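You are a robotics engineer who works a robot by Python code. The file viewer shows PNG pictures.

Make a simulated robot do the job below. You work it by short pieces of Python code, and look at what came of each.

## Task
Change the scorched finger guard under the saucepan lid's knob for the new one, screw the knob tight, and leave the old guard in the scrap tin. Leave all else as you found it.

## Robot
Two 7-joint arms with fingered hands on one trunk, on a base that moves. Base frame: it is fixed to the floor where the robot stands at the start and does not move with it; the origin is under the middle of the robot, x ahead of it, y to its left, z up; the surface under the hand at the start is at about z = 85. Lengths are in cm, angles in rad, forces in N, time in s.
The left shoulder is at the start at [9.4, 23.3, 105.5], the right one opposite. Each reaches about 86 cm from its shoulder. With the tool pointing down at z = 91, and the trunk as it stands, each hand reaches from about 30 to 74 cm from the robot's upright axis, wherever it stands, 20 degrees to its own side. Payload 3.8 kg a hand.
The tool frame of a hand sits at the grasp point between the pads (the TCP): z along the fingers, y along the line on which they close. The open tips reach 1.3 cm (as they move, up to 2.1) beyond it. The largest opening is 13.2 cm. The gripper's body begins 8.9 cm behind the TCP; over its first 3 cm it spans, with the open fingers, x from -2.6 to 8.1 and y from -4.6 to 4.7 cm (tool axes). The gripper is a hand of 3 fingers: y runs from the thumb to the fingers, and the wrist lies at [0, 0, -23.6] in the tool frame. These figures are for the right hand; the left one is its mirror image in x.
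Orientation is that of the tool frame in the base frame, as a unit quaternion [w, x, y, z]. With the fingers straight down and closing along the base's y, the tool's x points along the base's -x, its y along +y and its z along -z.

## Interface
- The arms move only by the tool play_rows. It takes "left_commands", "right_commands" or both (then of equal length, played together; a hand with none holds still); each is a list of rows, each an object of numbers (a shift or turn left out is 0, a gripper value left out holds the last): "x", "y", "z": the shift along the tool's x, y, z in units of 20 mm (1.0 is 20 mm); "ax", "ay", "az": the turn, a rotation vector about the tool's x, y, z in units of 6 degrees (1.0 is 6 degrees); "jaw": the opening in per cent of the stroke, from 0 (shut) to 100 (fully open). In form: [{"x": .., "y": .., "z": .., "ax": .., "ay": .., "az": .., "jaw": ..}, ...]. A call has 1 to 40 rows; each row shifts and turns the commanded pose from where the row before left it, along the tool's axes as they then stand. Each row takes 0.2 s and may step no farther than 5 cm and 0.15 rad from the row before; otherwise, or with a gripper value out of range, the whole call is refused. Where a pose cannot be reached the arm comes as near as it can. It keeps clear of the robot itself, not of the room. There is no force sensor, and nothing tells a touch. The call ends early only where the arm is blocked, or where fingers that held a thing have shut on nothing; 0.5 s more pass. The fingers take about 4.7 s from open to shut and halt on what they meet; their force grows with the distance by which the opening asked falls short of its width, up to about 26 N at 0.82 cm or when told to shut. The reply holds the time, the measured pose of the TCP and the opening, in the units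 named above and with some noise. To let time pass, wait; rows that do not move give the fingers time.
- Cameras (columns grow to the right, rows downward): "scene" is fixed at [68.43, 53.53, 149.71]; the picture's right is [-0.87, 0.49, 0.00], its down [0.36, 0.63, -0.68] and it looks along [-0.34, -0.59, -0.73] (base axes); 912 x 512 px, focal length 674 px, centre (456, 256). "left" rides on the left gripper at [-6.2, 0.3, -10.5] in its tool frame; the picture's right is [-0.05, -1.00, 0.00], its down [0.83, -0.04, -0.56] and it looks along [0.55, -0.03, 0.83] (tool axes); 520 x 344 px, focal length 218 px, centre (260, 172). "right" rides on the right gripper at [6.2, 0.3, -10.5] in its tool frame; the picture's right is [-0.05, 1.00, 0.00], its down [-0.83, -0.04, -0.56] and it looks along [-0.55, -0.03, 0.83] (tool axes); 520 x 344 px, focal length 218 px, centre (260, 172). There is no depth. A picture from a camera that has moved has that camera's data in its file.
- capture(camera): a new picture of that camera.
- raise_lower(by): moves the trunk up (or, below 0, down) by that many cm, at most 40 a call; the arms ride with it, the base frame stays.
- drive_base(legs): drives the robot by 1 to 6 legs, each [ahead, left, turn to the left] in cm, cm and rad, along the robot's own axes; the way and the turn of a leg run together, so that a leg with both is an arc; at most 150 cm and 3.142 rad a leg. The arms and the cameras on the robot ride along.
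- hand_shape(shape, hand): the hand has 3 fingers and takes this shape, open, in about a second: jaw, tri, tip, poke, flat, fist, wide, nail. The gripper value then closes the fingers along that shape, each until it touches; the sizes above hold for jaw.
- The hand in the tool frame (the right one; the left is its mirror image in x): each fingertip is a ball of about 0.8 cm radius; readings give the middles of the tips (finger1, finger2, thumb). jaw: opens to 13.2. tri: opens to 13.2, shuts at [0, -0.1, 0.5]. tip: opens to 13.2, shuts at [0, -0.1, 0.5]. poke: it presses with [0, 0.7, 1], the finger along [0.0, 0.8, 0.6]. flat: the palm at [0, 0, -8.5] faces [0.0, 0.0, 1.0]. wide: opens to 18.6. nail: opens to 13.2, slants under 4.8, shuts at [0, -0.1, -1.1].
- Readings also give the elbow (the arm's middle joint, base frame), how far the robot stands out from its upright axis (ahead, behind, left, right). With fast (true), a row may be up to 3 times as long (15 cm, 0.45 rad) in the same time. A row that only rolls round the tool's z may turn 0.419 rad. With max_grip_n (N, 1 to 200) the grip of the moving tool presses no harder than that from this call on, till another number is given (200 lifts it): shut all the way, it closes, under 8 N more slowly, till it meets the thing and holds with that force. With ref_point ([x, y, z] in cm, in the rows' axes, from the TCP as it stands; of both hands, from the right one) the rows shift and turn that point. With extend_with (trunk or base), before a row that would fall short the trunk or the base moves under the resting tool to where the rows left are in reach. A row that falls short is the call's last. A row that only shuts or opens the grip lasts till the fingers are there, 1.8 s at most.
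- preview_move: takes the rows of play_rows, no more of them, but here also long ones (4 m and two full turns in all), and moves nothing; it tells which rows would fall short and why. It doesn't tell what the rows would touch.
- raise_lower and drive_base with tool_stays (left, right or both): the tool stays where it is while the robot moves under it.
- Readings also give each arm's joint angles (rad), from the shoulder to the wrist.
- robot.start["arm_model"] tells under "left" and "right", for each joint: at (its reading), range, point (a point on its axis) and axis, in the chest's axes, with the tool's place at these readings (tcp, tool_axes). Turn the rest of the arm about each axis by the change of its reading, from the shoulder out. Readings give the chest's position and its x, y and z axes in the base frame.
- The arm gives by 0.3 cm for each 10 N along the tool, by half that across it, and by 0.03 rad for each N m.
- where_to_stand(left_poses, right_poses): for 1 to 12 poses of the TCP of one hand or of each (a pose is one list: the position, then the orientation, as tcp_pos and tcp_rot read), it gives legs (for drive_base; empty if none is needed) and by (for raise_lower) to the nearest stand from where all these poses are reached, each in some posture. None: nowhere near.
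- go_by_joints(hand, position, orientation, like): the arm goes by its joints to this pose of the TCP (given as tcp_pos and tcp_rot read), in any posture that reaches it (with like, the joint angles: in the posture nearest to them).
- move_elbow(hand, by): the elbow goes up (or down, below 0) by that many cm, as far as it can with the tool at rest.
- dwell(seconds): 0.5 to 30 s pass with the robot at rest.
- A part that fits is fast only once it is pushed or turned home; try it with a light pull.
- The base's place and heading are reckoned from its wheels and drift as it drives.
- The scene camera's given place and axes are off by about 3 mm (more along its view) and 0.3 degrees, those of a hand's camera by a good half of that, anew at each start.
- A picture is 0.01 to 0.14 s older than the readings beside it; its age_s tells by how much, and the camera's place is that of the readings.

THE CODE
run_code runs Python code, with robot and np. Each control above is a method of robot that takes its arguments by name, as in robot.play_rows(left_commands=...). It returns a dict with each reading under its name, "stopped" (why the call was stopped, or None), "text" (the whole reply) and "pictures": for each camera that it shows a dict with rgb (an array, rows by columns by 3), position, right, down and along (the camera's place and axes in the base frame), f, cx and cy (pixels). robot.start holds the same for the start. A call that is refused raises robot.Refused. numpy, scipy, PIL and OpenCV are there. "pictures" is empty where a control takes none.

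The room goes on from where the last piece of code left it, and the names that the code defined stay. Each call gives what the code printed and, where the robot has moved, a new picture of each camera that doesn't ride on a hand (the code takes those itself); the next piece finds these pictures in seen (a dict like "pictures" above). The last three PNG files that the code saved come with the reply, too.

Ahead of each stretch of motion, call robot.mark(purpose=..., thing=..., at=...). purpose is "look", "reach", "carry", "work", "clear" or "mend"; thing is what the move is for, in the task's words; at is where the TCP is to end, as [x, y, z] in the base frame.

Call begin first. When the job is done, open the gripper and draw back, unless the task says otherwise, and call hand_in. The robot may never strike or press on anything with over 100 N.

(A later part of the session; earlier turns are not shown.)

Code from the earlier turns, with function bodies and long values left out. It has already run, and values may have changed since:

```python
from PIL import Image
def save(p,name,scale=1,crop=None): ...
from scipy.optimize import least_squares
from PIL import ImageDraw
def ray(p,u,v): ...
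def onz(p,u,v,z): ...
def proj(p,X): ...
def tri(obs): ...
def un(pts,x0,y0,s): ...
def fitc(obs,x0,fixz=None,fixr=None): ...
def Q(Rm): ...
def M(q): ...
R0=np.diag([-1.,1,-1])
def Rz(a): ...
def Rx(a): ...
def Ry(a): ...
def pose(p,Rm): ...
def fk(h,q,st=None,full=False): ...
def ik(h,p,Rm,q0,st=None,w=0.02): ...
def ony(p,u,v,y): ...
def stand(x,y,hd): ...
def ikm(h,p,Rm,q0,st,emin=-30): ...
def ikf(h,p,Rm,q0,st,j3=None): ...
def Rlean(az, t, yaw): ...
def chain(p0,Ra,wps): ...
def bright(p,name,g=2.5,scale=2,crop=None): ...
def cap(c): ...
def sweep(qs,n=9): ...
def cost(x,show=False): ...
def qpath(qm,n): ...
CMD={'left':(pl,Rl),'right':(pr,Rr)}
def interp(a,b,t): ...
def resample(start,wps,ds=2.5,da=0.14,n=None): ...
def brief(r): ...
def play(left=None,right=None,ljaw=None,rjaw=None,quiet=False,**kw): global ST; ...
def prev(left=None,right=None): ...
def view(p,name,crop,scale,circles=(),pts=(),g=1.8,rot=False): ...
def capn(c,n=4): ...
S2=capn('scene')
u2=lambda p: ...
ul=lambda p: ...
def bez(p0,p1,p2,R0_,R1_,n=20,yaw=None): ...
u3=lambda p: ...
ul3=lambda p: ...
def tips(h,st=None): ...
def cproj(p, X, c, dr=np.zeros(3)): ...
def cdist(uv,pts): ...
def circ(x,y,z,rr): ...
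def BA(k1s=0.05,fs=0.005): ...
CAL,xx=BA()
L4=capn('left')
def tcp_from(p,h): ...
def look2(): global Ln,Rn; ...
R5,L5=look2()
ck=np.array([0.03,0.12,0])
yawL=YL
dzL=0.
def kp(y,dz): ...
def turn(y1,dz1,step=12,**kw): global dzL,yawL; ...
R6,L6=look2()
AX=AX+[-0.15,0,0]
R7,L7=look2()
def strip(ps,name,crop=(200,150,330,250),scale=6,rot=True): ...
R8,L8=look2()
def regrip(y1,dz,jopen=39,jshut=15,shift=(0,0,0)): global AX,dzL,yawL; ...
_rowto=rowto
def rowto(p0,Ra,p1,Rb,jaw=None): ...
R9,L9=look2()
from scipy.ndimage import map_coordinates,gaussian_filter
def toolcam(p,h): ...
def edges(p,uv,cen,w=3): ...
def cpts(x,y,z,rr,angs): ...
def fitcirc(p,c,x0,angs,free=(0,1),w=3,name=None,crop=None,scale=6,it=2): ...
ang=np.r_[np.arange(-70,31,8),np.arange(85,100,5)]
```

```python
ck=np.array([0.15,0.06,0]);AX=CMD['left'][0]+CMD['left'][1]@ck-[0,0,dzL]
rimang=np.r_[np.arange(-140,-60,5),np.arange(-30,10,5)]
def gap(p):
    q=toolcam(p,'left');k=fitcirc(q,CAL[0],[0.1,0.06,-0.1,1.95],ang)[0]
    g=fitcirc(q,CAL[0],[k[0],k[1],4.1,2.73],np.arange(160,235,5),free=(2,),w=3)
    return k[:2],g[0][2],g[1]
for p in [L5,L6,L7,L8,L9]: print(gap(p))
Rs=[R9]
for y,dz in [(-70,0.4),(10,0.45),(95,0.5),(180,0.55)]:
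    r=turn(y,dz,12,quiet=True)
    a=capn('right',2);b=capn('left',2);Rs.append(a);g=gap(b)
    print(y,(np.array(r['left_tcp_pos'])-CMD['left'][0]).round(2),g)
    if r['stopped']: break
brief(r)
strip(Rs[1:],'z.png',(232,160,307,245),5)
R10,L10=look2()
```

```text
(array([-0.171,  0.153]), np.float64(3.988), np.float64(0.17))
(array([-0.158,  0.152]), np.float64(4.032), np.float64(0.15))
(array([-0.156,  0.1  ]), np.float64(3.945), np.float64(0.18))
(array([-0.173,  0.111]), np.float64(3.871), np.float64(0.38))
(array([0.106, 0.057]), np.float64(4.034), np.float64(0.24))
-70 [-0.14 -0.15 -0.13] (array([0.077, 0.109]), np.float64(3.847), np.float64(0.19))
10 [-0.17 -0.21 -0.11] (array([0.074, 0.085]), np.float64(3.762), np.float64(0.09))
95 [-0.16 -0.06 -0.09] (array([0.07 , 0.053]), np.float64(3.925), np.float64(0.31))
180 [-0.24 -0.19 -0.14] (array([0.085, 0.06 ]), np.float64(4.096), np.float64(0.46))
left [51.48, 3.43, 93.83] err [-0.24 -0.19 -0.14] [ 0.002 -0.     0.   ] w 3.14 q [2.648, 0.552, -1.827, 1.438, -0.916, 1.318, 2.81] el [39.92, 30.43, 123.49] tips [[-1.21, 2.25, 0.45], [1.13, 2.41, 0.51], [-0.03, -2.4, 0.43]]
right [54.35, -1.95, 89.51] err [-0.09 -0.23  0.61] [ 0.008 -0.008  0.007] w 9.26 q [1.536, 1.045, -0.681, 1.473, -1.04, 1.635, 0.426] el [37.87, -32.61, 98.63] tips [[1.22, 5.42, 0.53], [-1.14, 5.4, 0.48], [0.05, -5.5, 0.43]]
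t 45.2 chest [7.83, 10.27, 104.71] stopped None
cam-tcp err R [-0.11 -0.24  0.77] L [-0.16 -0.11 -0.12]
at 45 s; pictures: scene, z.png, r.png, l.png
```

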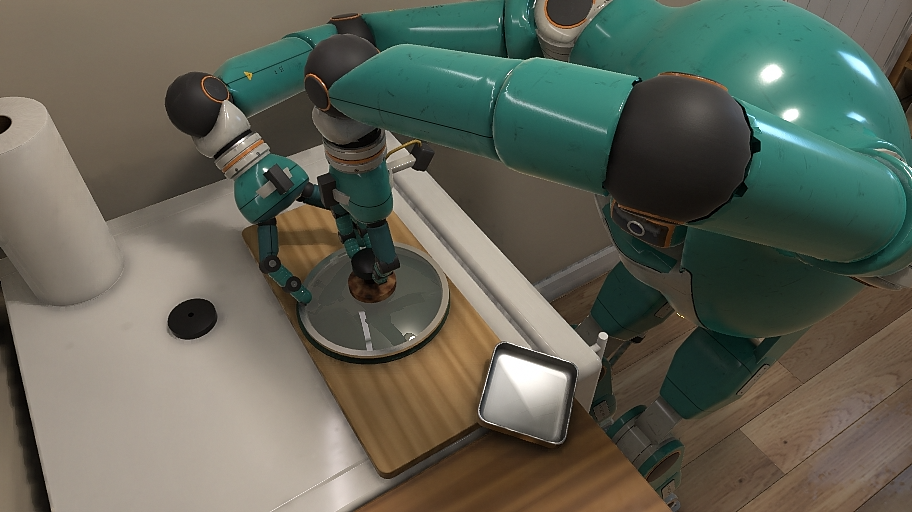

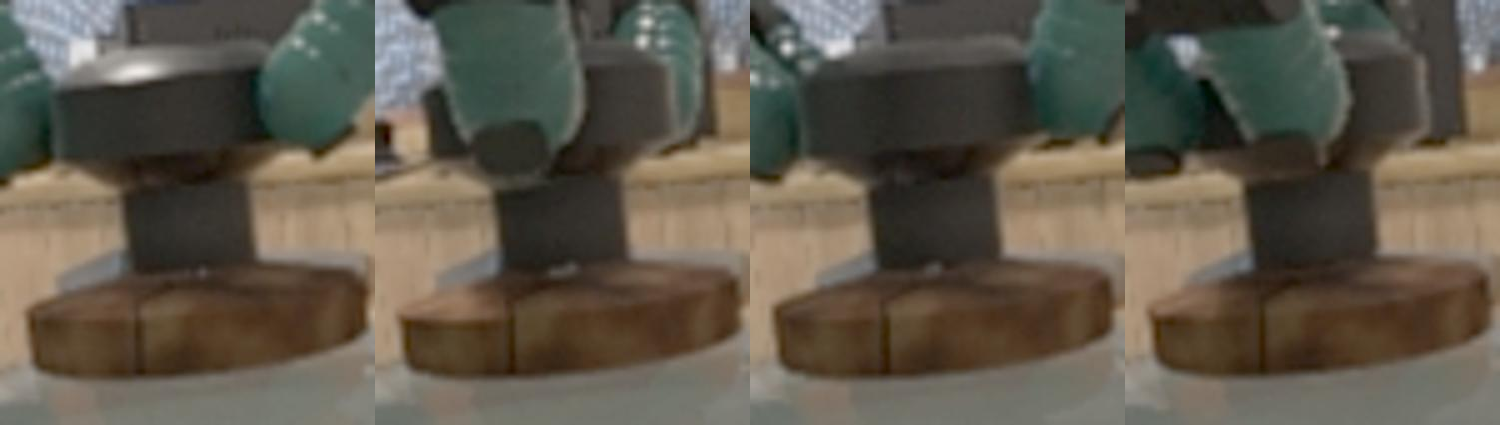

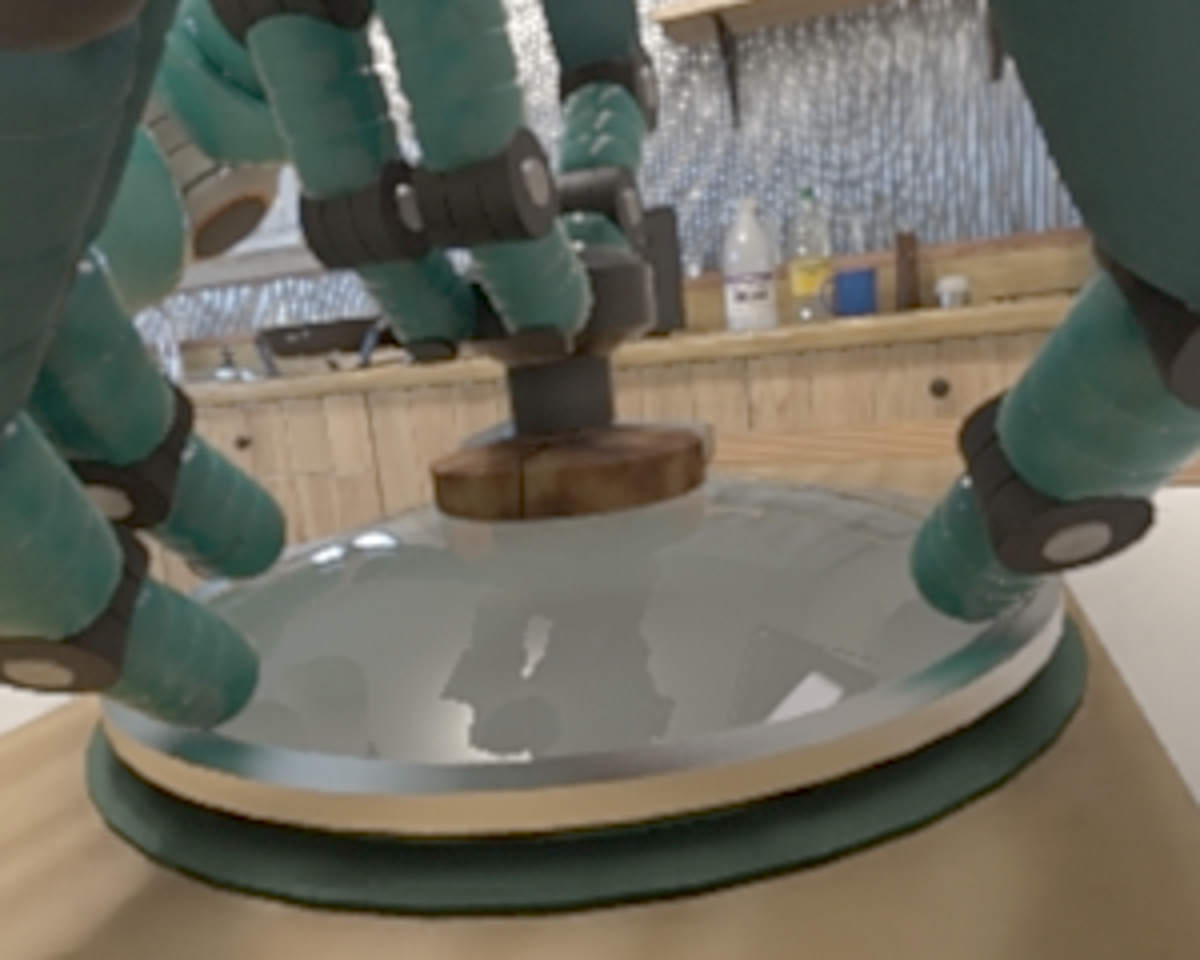

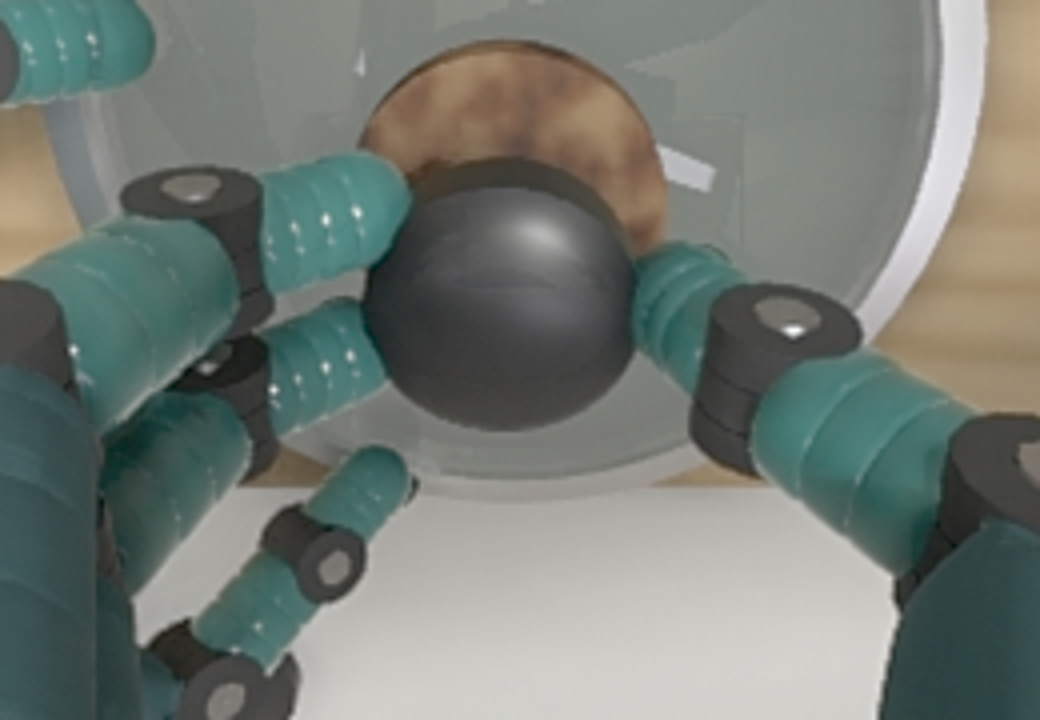

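```python
r=regrip(-150,0.18)
b=capn('left',2);g=gap(b);print(g)
ck=np.r_[g[0]+[0.04,0],0];AX=CMD['left'][0]+CMD['left'][1]@ck-[0,0,dzL]
Rs=[capn('right',2)]
for y,dz in [(-70,0.42),(10,0.46),(95,0.5),(180,0.55)]:
    r=turn(y,dz,12,quiet=True)
    a=capn('right',2);b=capn('left',2);Rs.append(a);g=gap(b)
    print(y,(np.array(r['left_tcp_pos'])-CMD['left'][0]).round(2),g)
    if r['stopped']: break
brief(r)
strip(Rs,'z.png',(232,160,307,245),4.5)
R11,L11=look2()
```

```text
left [51.43, 3.45, 93.64] err [-0.29 -0.17  0.04] [ 0.001  0.002 -0.006] w 3.27 q [2.246, 0.532, -1.216, 1.44, -1.388, 1.724, -2.772] el [44.4, 31.87, 112.41] tips [[-1.23, 2.22, 0.38], [1.22, 2.49, 0.51], [0.0, -2.24, 0.31]]
right [54.35, -1.98, 89.47] err [-0.09 -0.26  0.57] [ 0.007 -0.006 -0.   ] w 9.19 q [1.538, 1.047, -0.681, 1.473, -1.042, 1.635, 0.429] el [37.87, -32.61, 98.63] tips [[1.22, 5.42, 0.53], [-1.14, 5.4, 0.48], [0.05, -5.5, 0.43]]
t 50.2 chest [7.8, 10.26, 104.67] stopped None
(array([0.157, 0.141]), np.float64(4.059), np.float64(0.17))
-70 [-0.2  -0.1   0.08] (array([0.107, 0.114]), np.float64(3.824), np.float64(0.16))
10 [-0.19 -0.18  0.05] (array([0.111, 0.114]), np.float64(3.844), np.float64(0.14))
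95 [-0.26 -0.11  0.1 ] (array([0.092, 0.099]), np.float64(3.97), np.float64(0.33))
180 [-0.21  0.    0.08] (array([0.111, 0.095]), np.float64(4.024), np.float64(0.44))
left [51.55, 3.74, 94.05] err [-0.21  0.    0.08] [0.    0.004 0.   ] w 3.13 q [2.642, 0.56, -1.813, 1.438, -0.922, 1.33, 2.812] el [39.98, 30.76, 123.07] tips [[-1.2, 2.24, 0.48], [1.17, 2.5, 0.52], [-0.05, -2.37, 0.36]]
right [54.4, -1.86, 89.62] err [-0.04 -0.14  0.72] [ 0.008 -0.004 -0.001] w 9.24 q [1.538, 1.047, -0.679, 1.475, -1.04, 1.634, 0.431] el [37.79, -32.49, 98.6] tips [[1.22, 5.42, 0.53], [-1.14, 5.4, 0.48], [-0.02, -5.47, 0.39]]
t 57.8 chest [7.86, 10.3, 104.63] stopped None
cam-tcp err R [-0.18 -0.15  0.82] L [-0.22 -0.25  0.04]
at 58 s; pictures: scene, z.png, r.png, l.png
```

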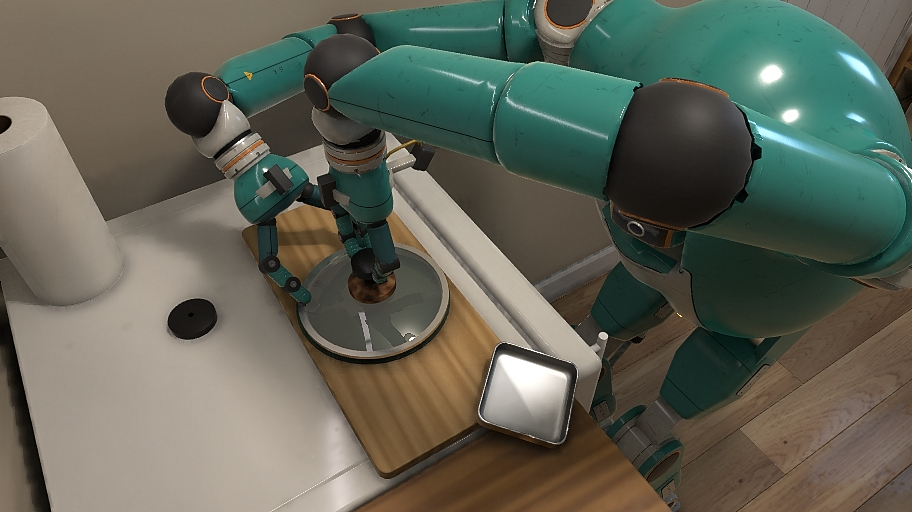

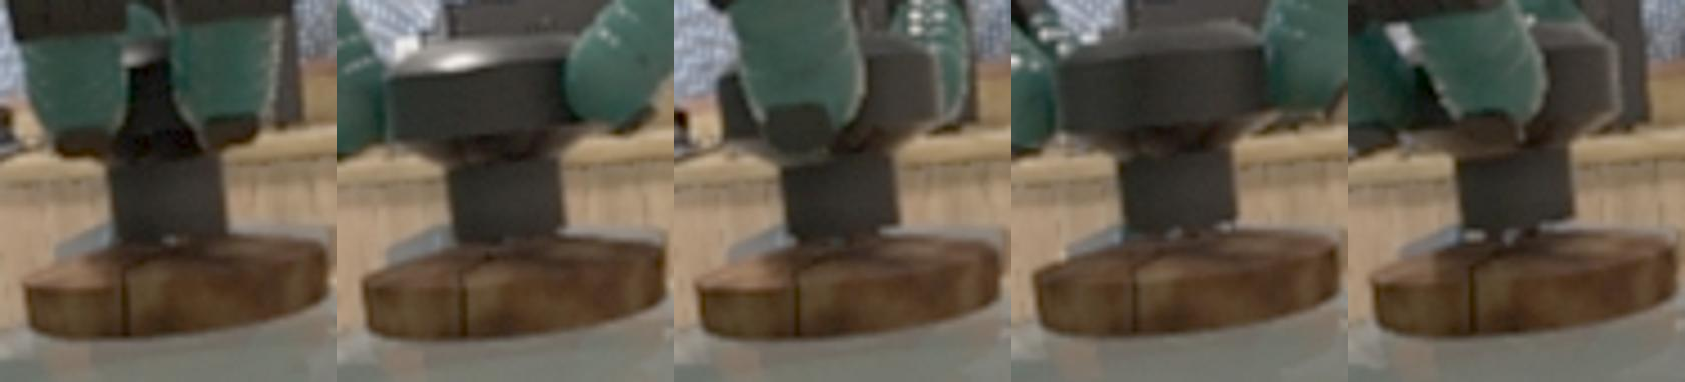

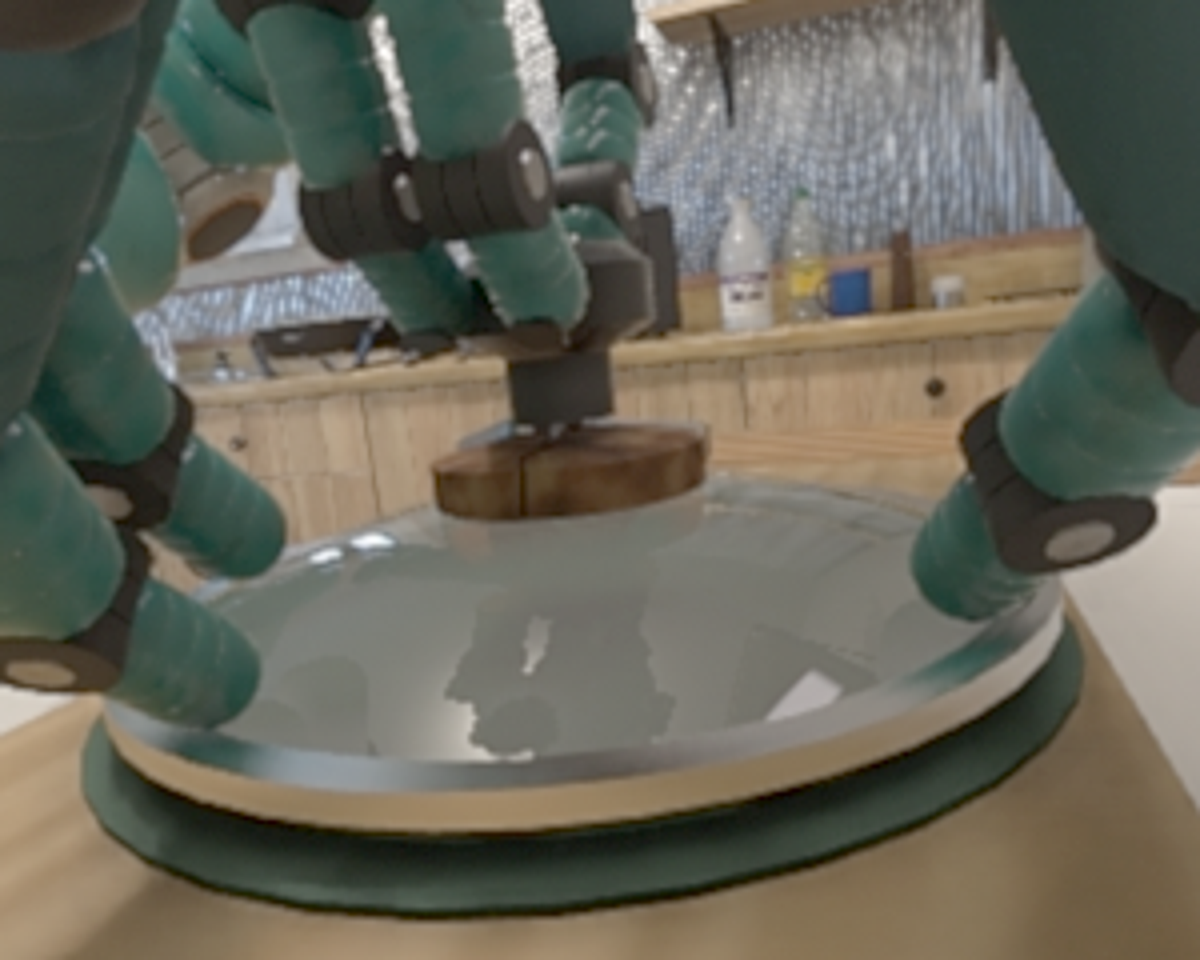

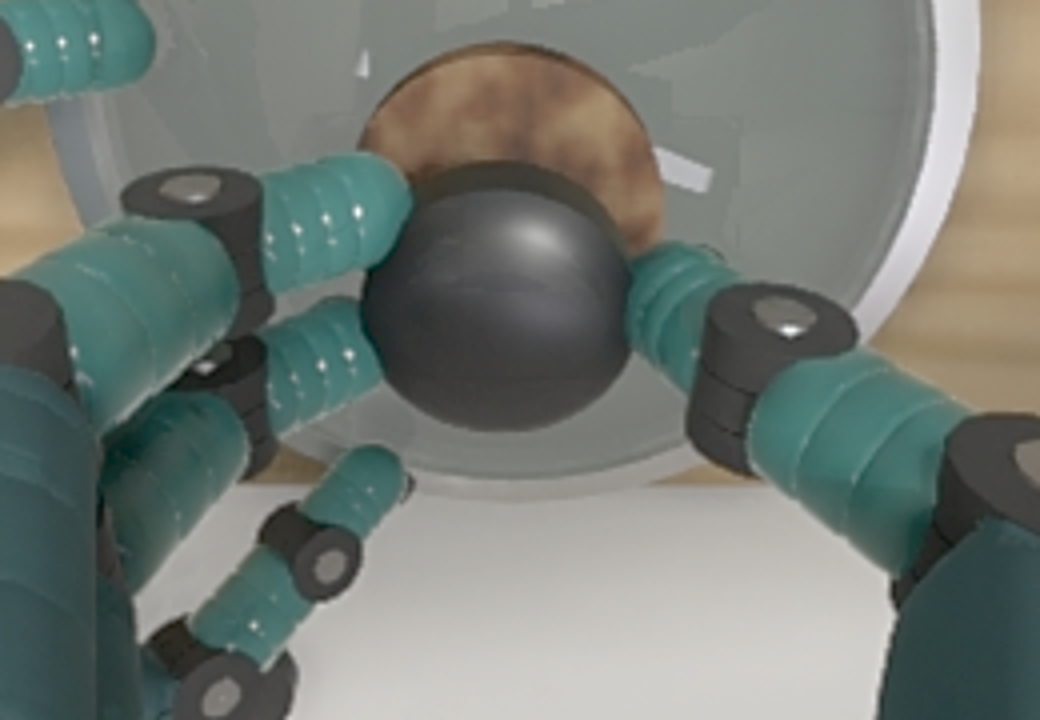

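```python
r=turn(184,0.9,2)
R12,L12=look2()
strip([Rs[0],R11,R12],'z.png',(225,160,315,250),6)
```

```text
left [51.52, 3.45, 94.33] err [-0.23 -0.27  0.01] [ 0.004  0.002 -0.008] w 3.12 q [2.651, 0.555, -1.822, 1.429, -0.909, 1.332, 2.869] el [39.86, 30.45, 123.3] tips [[-1.2, 2.24, 0.48], [1.17, 2.5, 0.52], [0.03, -2.31, 0.36]]
right [54.41, -1.84, 89.66] err [-0.03 -0.12  0.76] [ 0.009 -0.005  0.002] w 9.23 q [1.539, 1.045, -0.679, 1.475, -1.038, 1.634, 0.433] el [37.79, -32.49, 98.6] tips [[1.22, 5.42, 0.53], [-1.14, 5.4, 0.48], [-0.02, -5.47, 0.39]]
t 58.4 chest [7.98, 10.22, 104.68] stopped None
cam-tcp err R [-0.17 -0.13  0.86] L [-0.17 -0.29 -0.11]
at 58 s; pictures: scene, r.png, l.png, z.png
```

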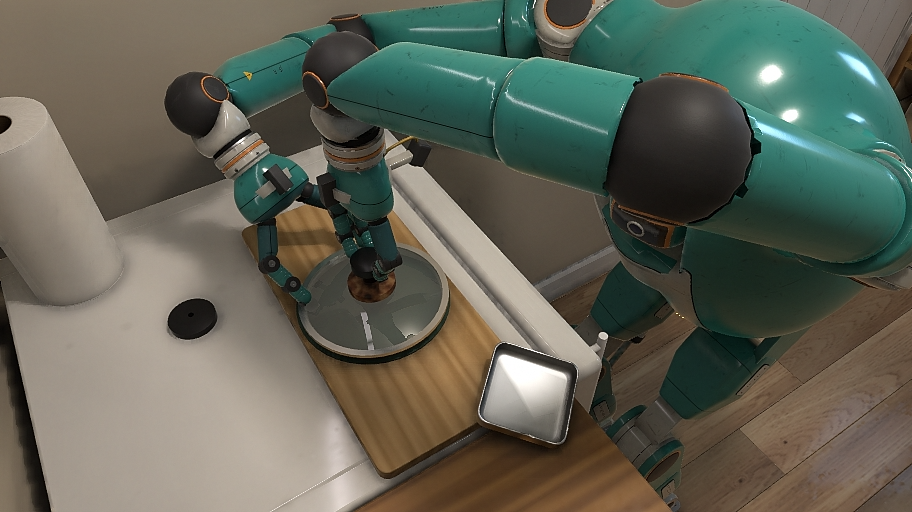

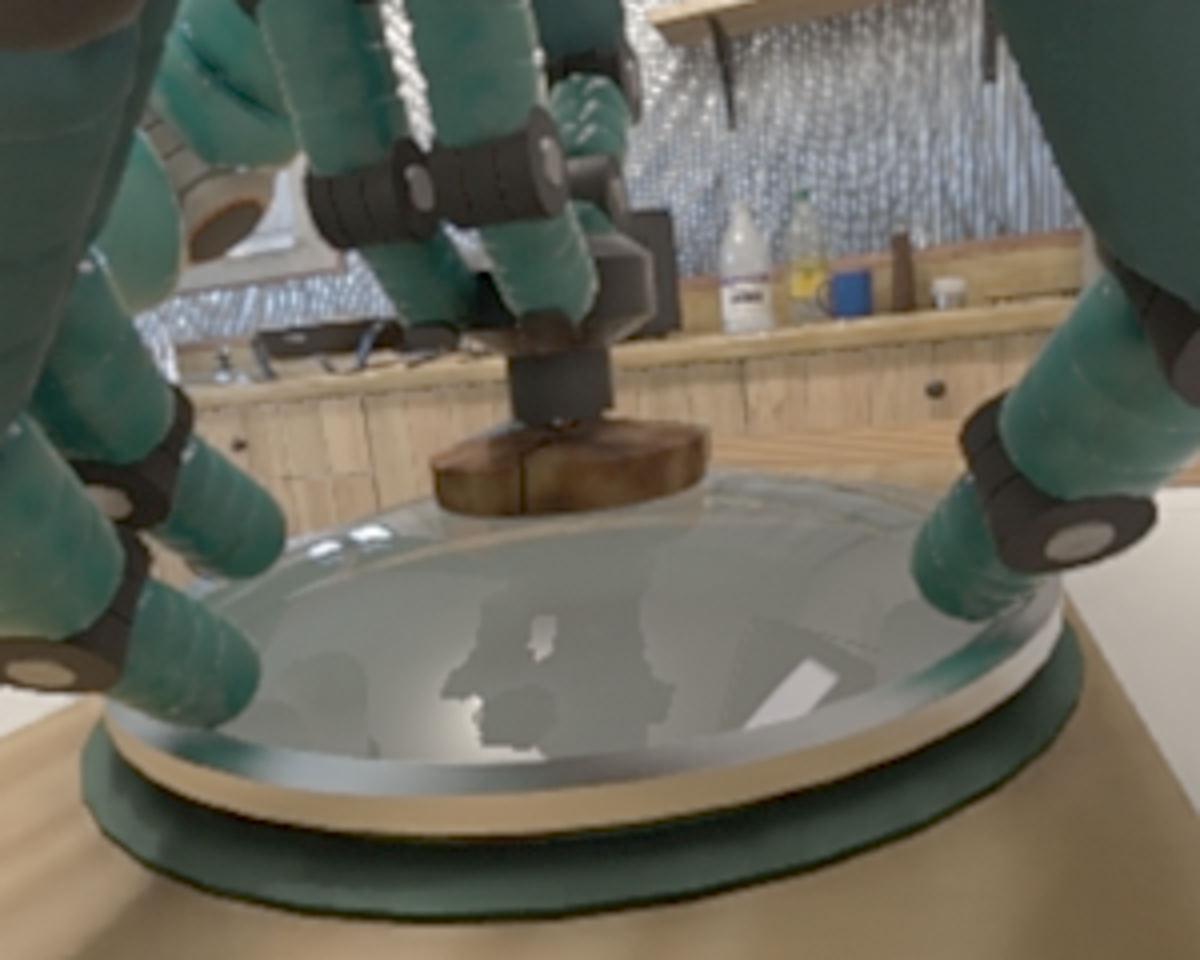

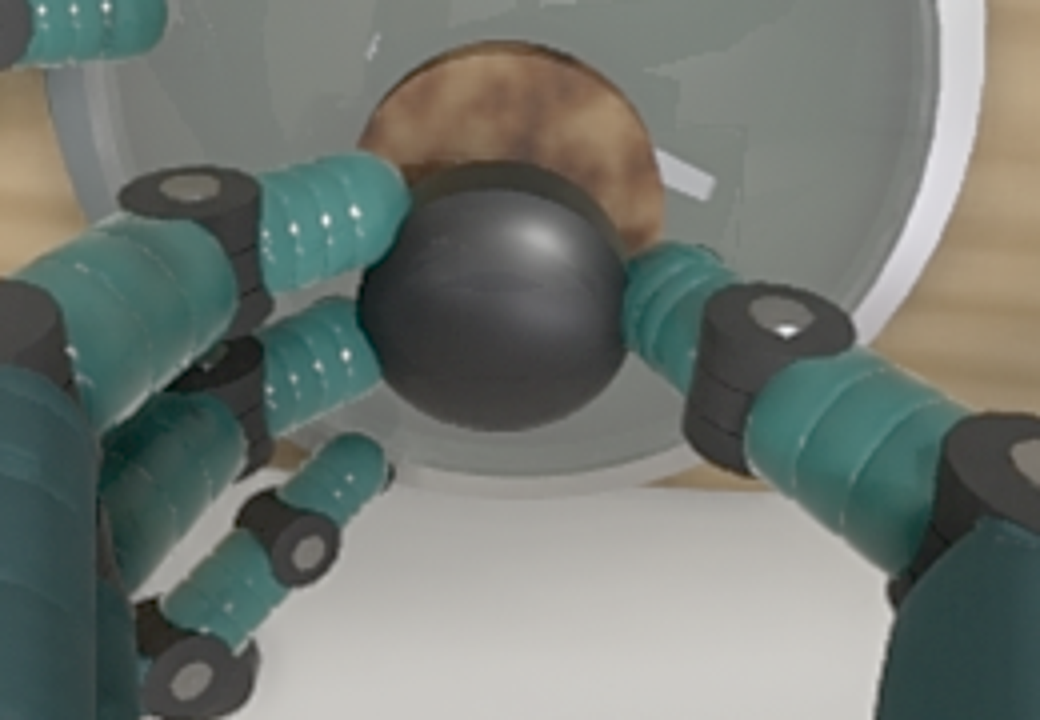

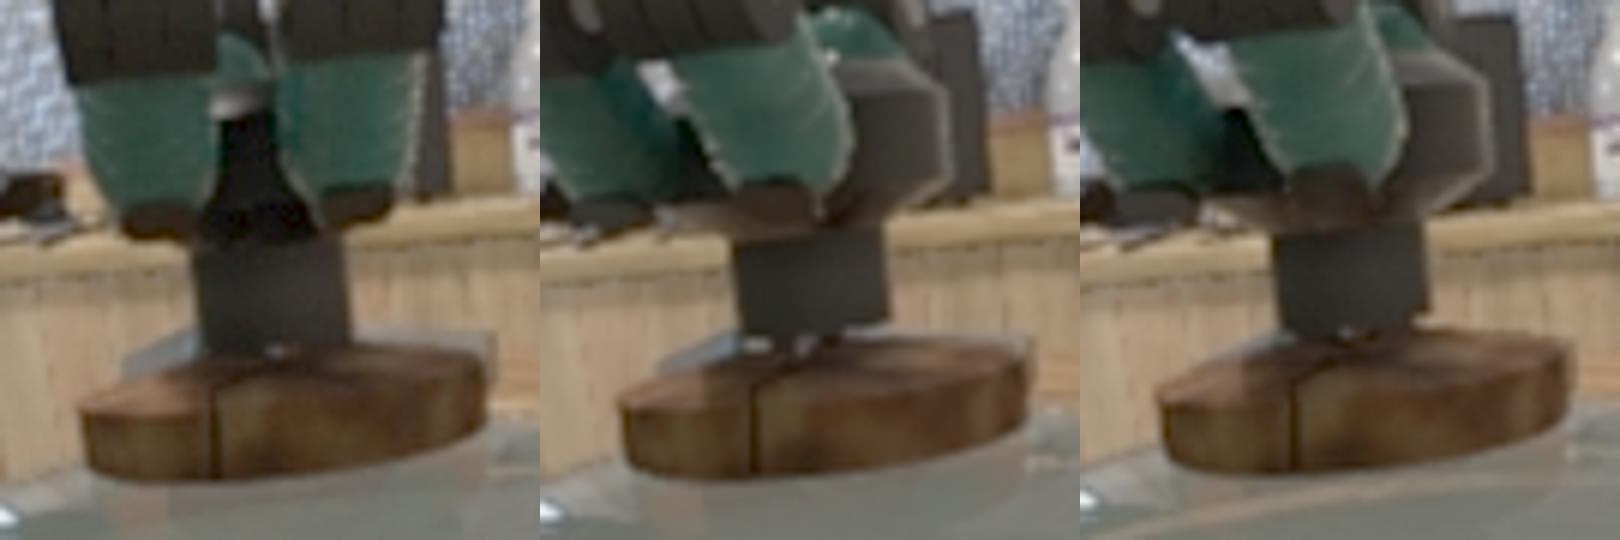

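```python
r=regrip(-150,0.28)
b=capn('left',2);g=gap(b);print(g)
ck=np.r_[g[0]+[0.0,0],0];AX=CMD['left'][0]+CMD['left'][1]@ck-[0,0,dzL]
Rs=[capn('right',2)]
for y,dz in [(-70,0.55),(10,0.6),(95,0.65),(180,0.7)]:
    r=turn(y,dz,12,quiet=True)
    a=capn('right',2);b=capn('left',2);Rs.append(a);g=gap(b)
    print(y,(np.array(r['left_tcp_pos'])-CMD['left'][0]).round(2),g)
    if r['stopped']: break
brief(r)
strip(Rs,'z.png',(195,95,307,245),3.3)
R13,L13=look2()
```

```text
left [51.49, 3.5, 93.76] err [-0.26 -0.22  0.06] [ 0.002 -0.001 -0.006] w 3.42 q [2.238, 0.534, -1.211, 1.443, -1.396, 1.728, -2.77] el [44.42, 32.17, 112.42] tips [[-1.23, 2.31, 0.33], [1.17, 2.5, 0.52], [-0.07, -2.41, 0.25]]
right [54.39, -1.82, 89.57] err [-0.05 -0.1   0.67] [ 0.009 -0.009 -0.002] w 9.22 q [1.531, 1.045, -0.681, 1.477, -1.044, 1.625, 0.429] el [37.94, -32.73, 98.85] tips [[1.22, 5.42, 0.53], [-1.14, 5.4, 0.48], [-0.02, -5.47, 0.39]]
t 63.5 chest [7.88, 10.26, 104.91] stopped None
(array([0.116, 0.146]), np.float64(4.195), np.float64(0.17))
-70 [-0.21 -0.36  0.03] (array([0.061, 0.117]), np.float64(3.933), np.float64(0.17))
10 [-0.27 -0.21 -0.1 ] (array([0.057, 0.117]), np.float64(3.879), np.float64(0.15))
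95 [-0.12 -0.29  0.1 ] (array([0.049, 0.117]), np.float64(4.188), np.float64(0.28))
180 [-0.14 -0.16  0.18] (array([0.062, 0.135]), np.float64(4.21), np.float64(0.58))
left [51.67, 3.64, 94.3] err [-0.14 -0.16  0.18] [ 0.004  0.002 -0.002] w 3.14 q [2.628, 0.559, -1.792, 1.426, -0.939, 1.351, 2.815] el [40.16, 30.61, 123.01] tips [[-1.26, 2.22, 0.42], [1.2, 2.47, 0.54], [-0.03, -2.49, 0.33]]
right [54.4, -1.88, 89.66] err [-0.04 -0.16  0.76] [ 0.008 -0.001  0.   ] w 9.31 q [1.538, 1.045, -0.681, 1.473, -1.04, 1.634, 0.433] el [37.98, -32.64, 98.72] tips [[1.13, 5.43, 0.49], [-1.14, 5.4, 0.48], [0.01, -5.52, 0.4]]
t 71.3 chest [7.92, 10.26, 104.85] stopped None
cam-tcp err R [-0.17 -0.2   0.67] L [-0.16 -0.3   0.05]
at 71 s; pictures: scene, z.png, r.png, l.png
```

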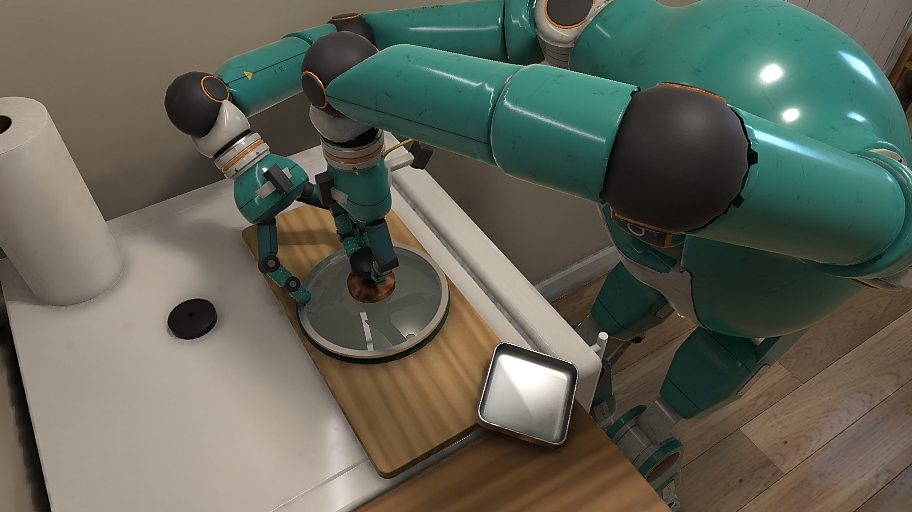

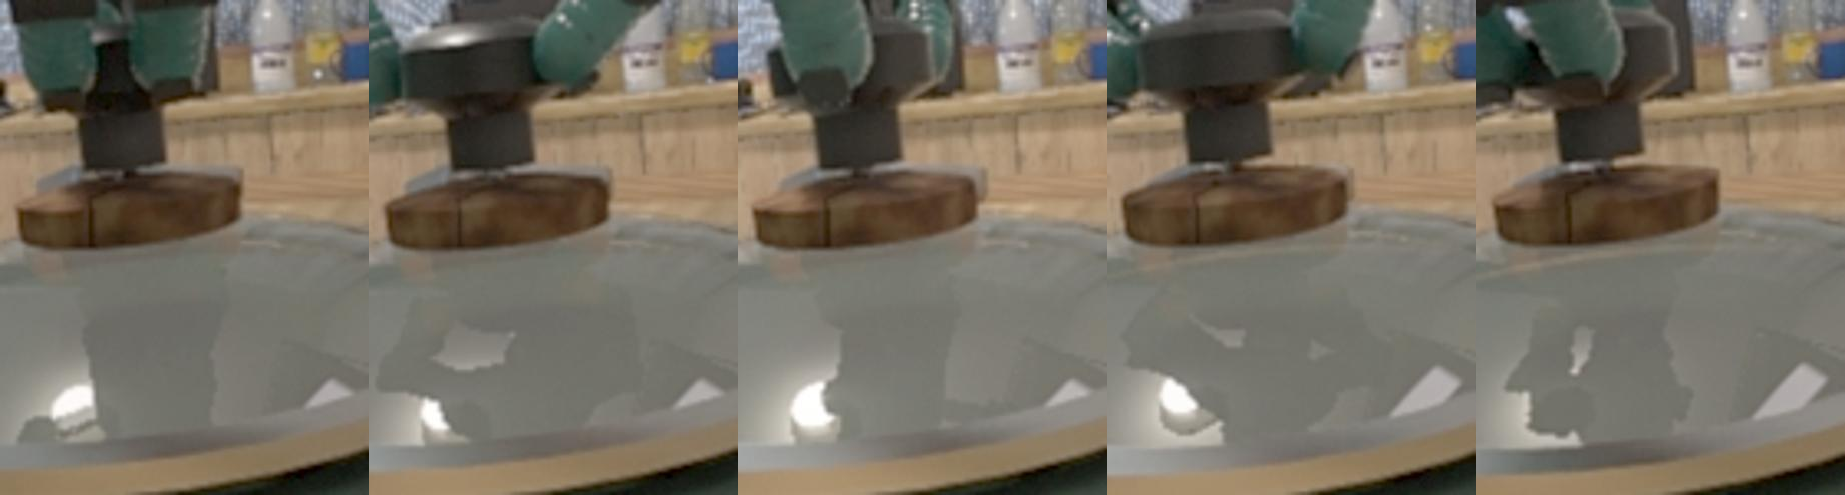

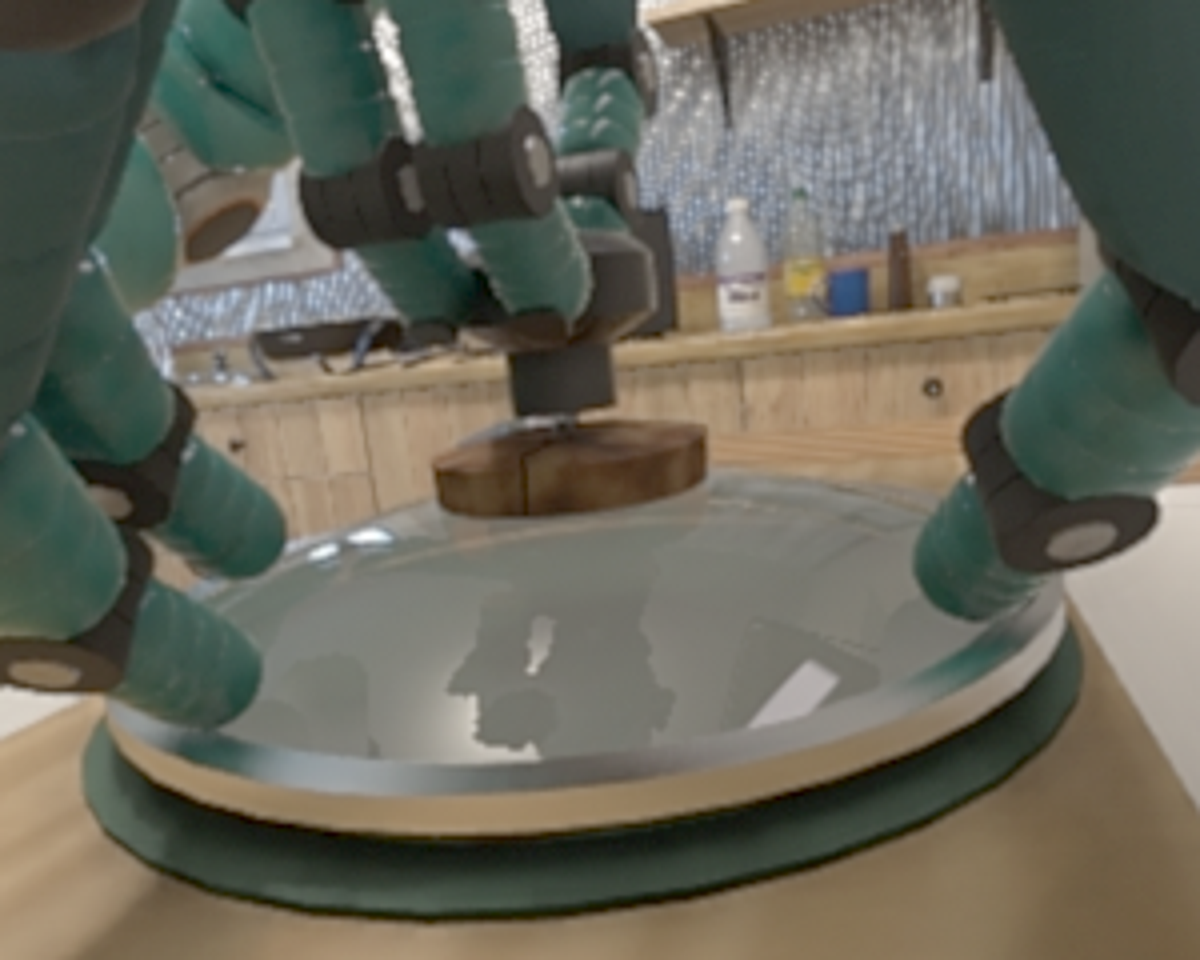

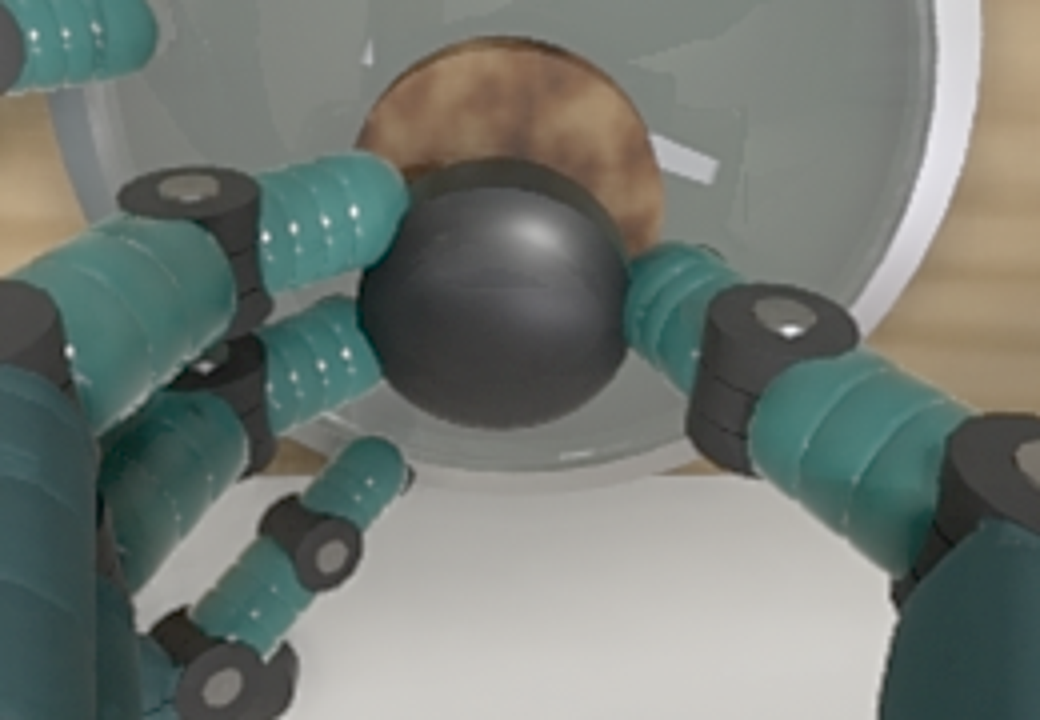

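```python
R13=capn('right',10)
strip([Rs[0],Rs[2],Rs[3],R13],'z.png',(250,178,290,222),11)
S13=capn('scene',4);strip([S2,S13],'s.png',(290,215,460,370),5,rot=False)
```

```text
at 71 s; pictures: z.png, s.png
```

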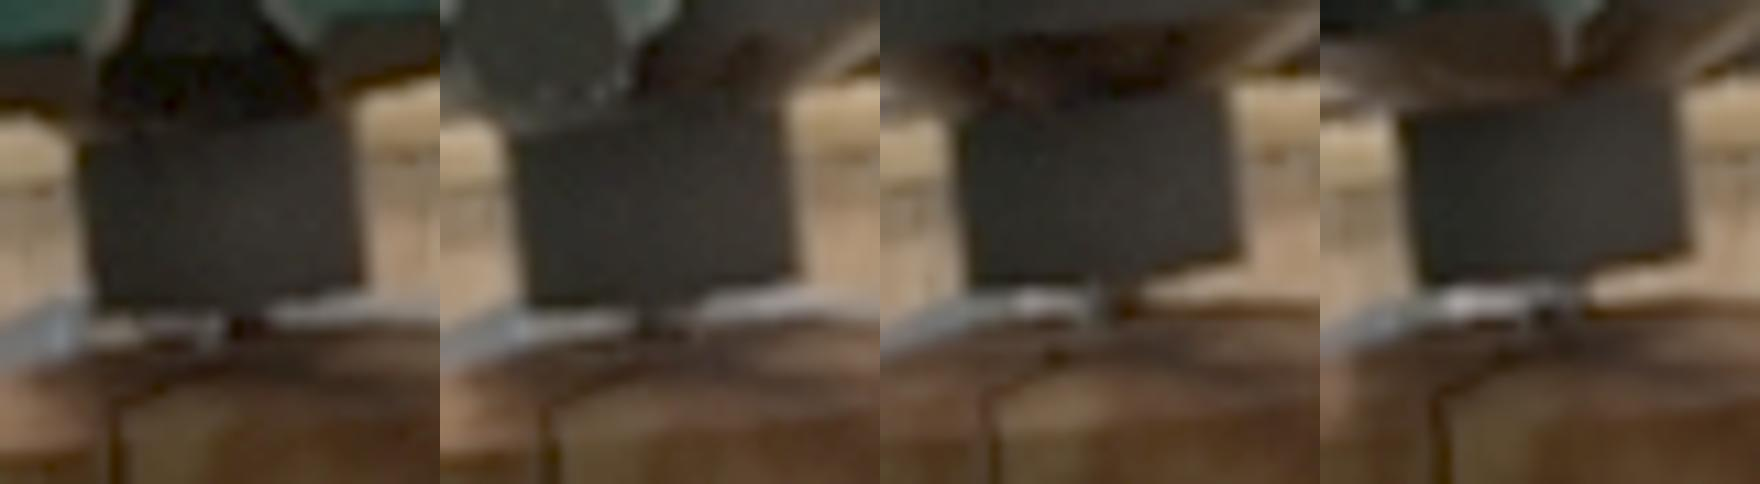

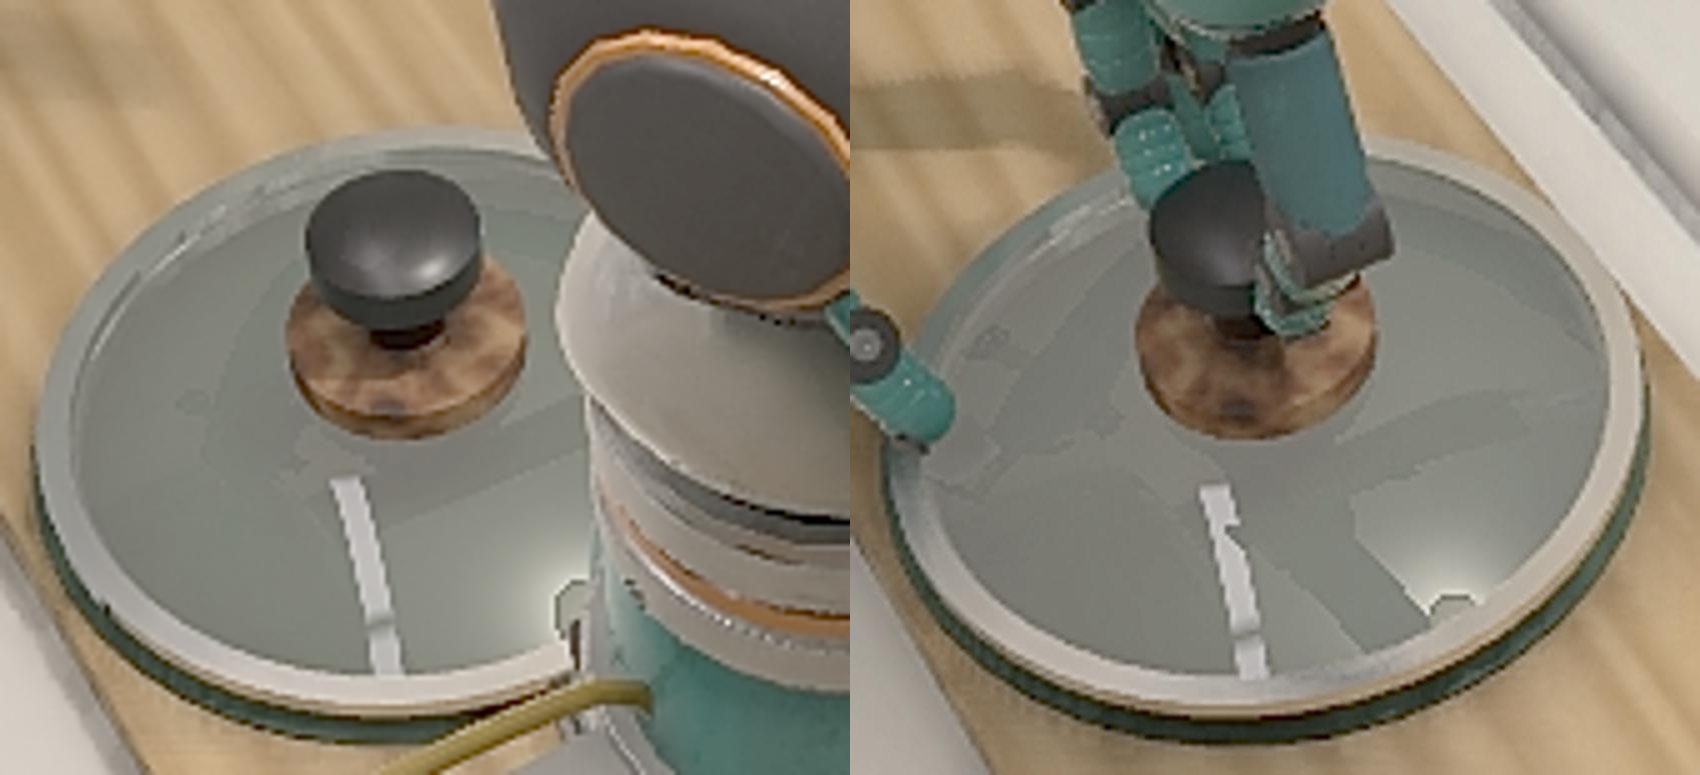

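```python
def stroke(dz0):
    global ck,AX
    r=regrip(-150,dz0)
    if r['stopped']: return
    b=capn('left',2);g=gap(b);a0=capn('right',6)
    ck=np.r_[g[0],0];AX=CMD['left'][0]+CMD['left'][1]@ck-[0,0,dzL]
    r=turn(182,dz0+0.36,14)
    a=capn('right',6)
    strip([a0,a],'z.png',(195,95,307,245),7)
    return a0,a
robot.mark(purpose='work',thing="saucepan lid's knob",at=AX.tolist())
a5=stroke(0.36)
```

```text
left [51.53, 3.67, 94.06] err [-0.28 -0.13  0.28] [-0.002  0.001 -0.008] w 3.33 q [2.241, 0.534, -1.204, 1.435, -1.396, 1.733, -2.779] el [44.38, 31.82, 112.51] tips [[-1.17, 2.3, 0.38], [1.23, 2.41, 0.54], [-0.03, -2.49, 0.33]]
right [54.46, -1.82, 89.59] err [ 0.02 -0.1   0.69] [ 0.008 -0.003 -0.002] w 9.23 q [1.536, 1.045, -0.681, 1.471, -1.042, 1.63, 0.433] el [37.98, -32.64, 98.72] tips [[1.13, 5.43, 0.49], [-1.14, 5.4, 0.48], [0.08, -5.45, 0.31]]
t 76.0 chest [7.9, 10.29, 104.86] stopped None
left [51.64, 3.59, 94.4] err [-0.23 -0.2   0.26] [ 0.004  0.004 -0.005] w 3.23 q [2.632, 0.557, -1.794, 1.417, -0.932, 1.356, 2.841] el [39.89, 30.45, 122.71] tips [[-1.11, 2.29, 0.41], [1.23, 2.41, 0.54], [-0.03, -2.49, 0.33]]
right [54.38, -1.88, 89.65] err [-0.06 -0.16  0.75] [ 0.007 -0.005 -0.003] w 9.27 q [1.538, 1.047, -0.679, 1.475, -1.04, 1.634, 0.435] el [37.98, -32.64, 98.72] tips [[1.2, 5.33, 0.61], [-1.14, 5.4, 0.48], [0.08, -5.45, 0.31]]
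t 81.2 chest [7.97, 10.37, 104.59] stopped None
at 81 s; pictures: scene, z.png
```

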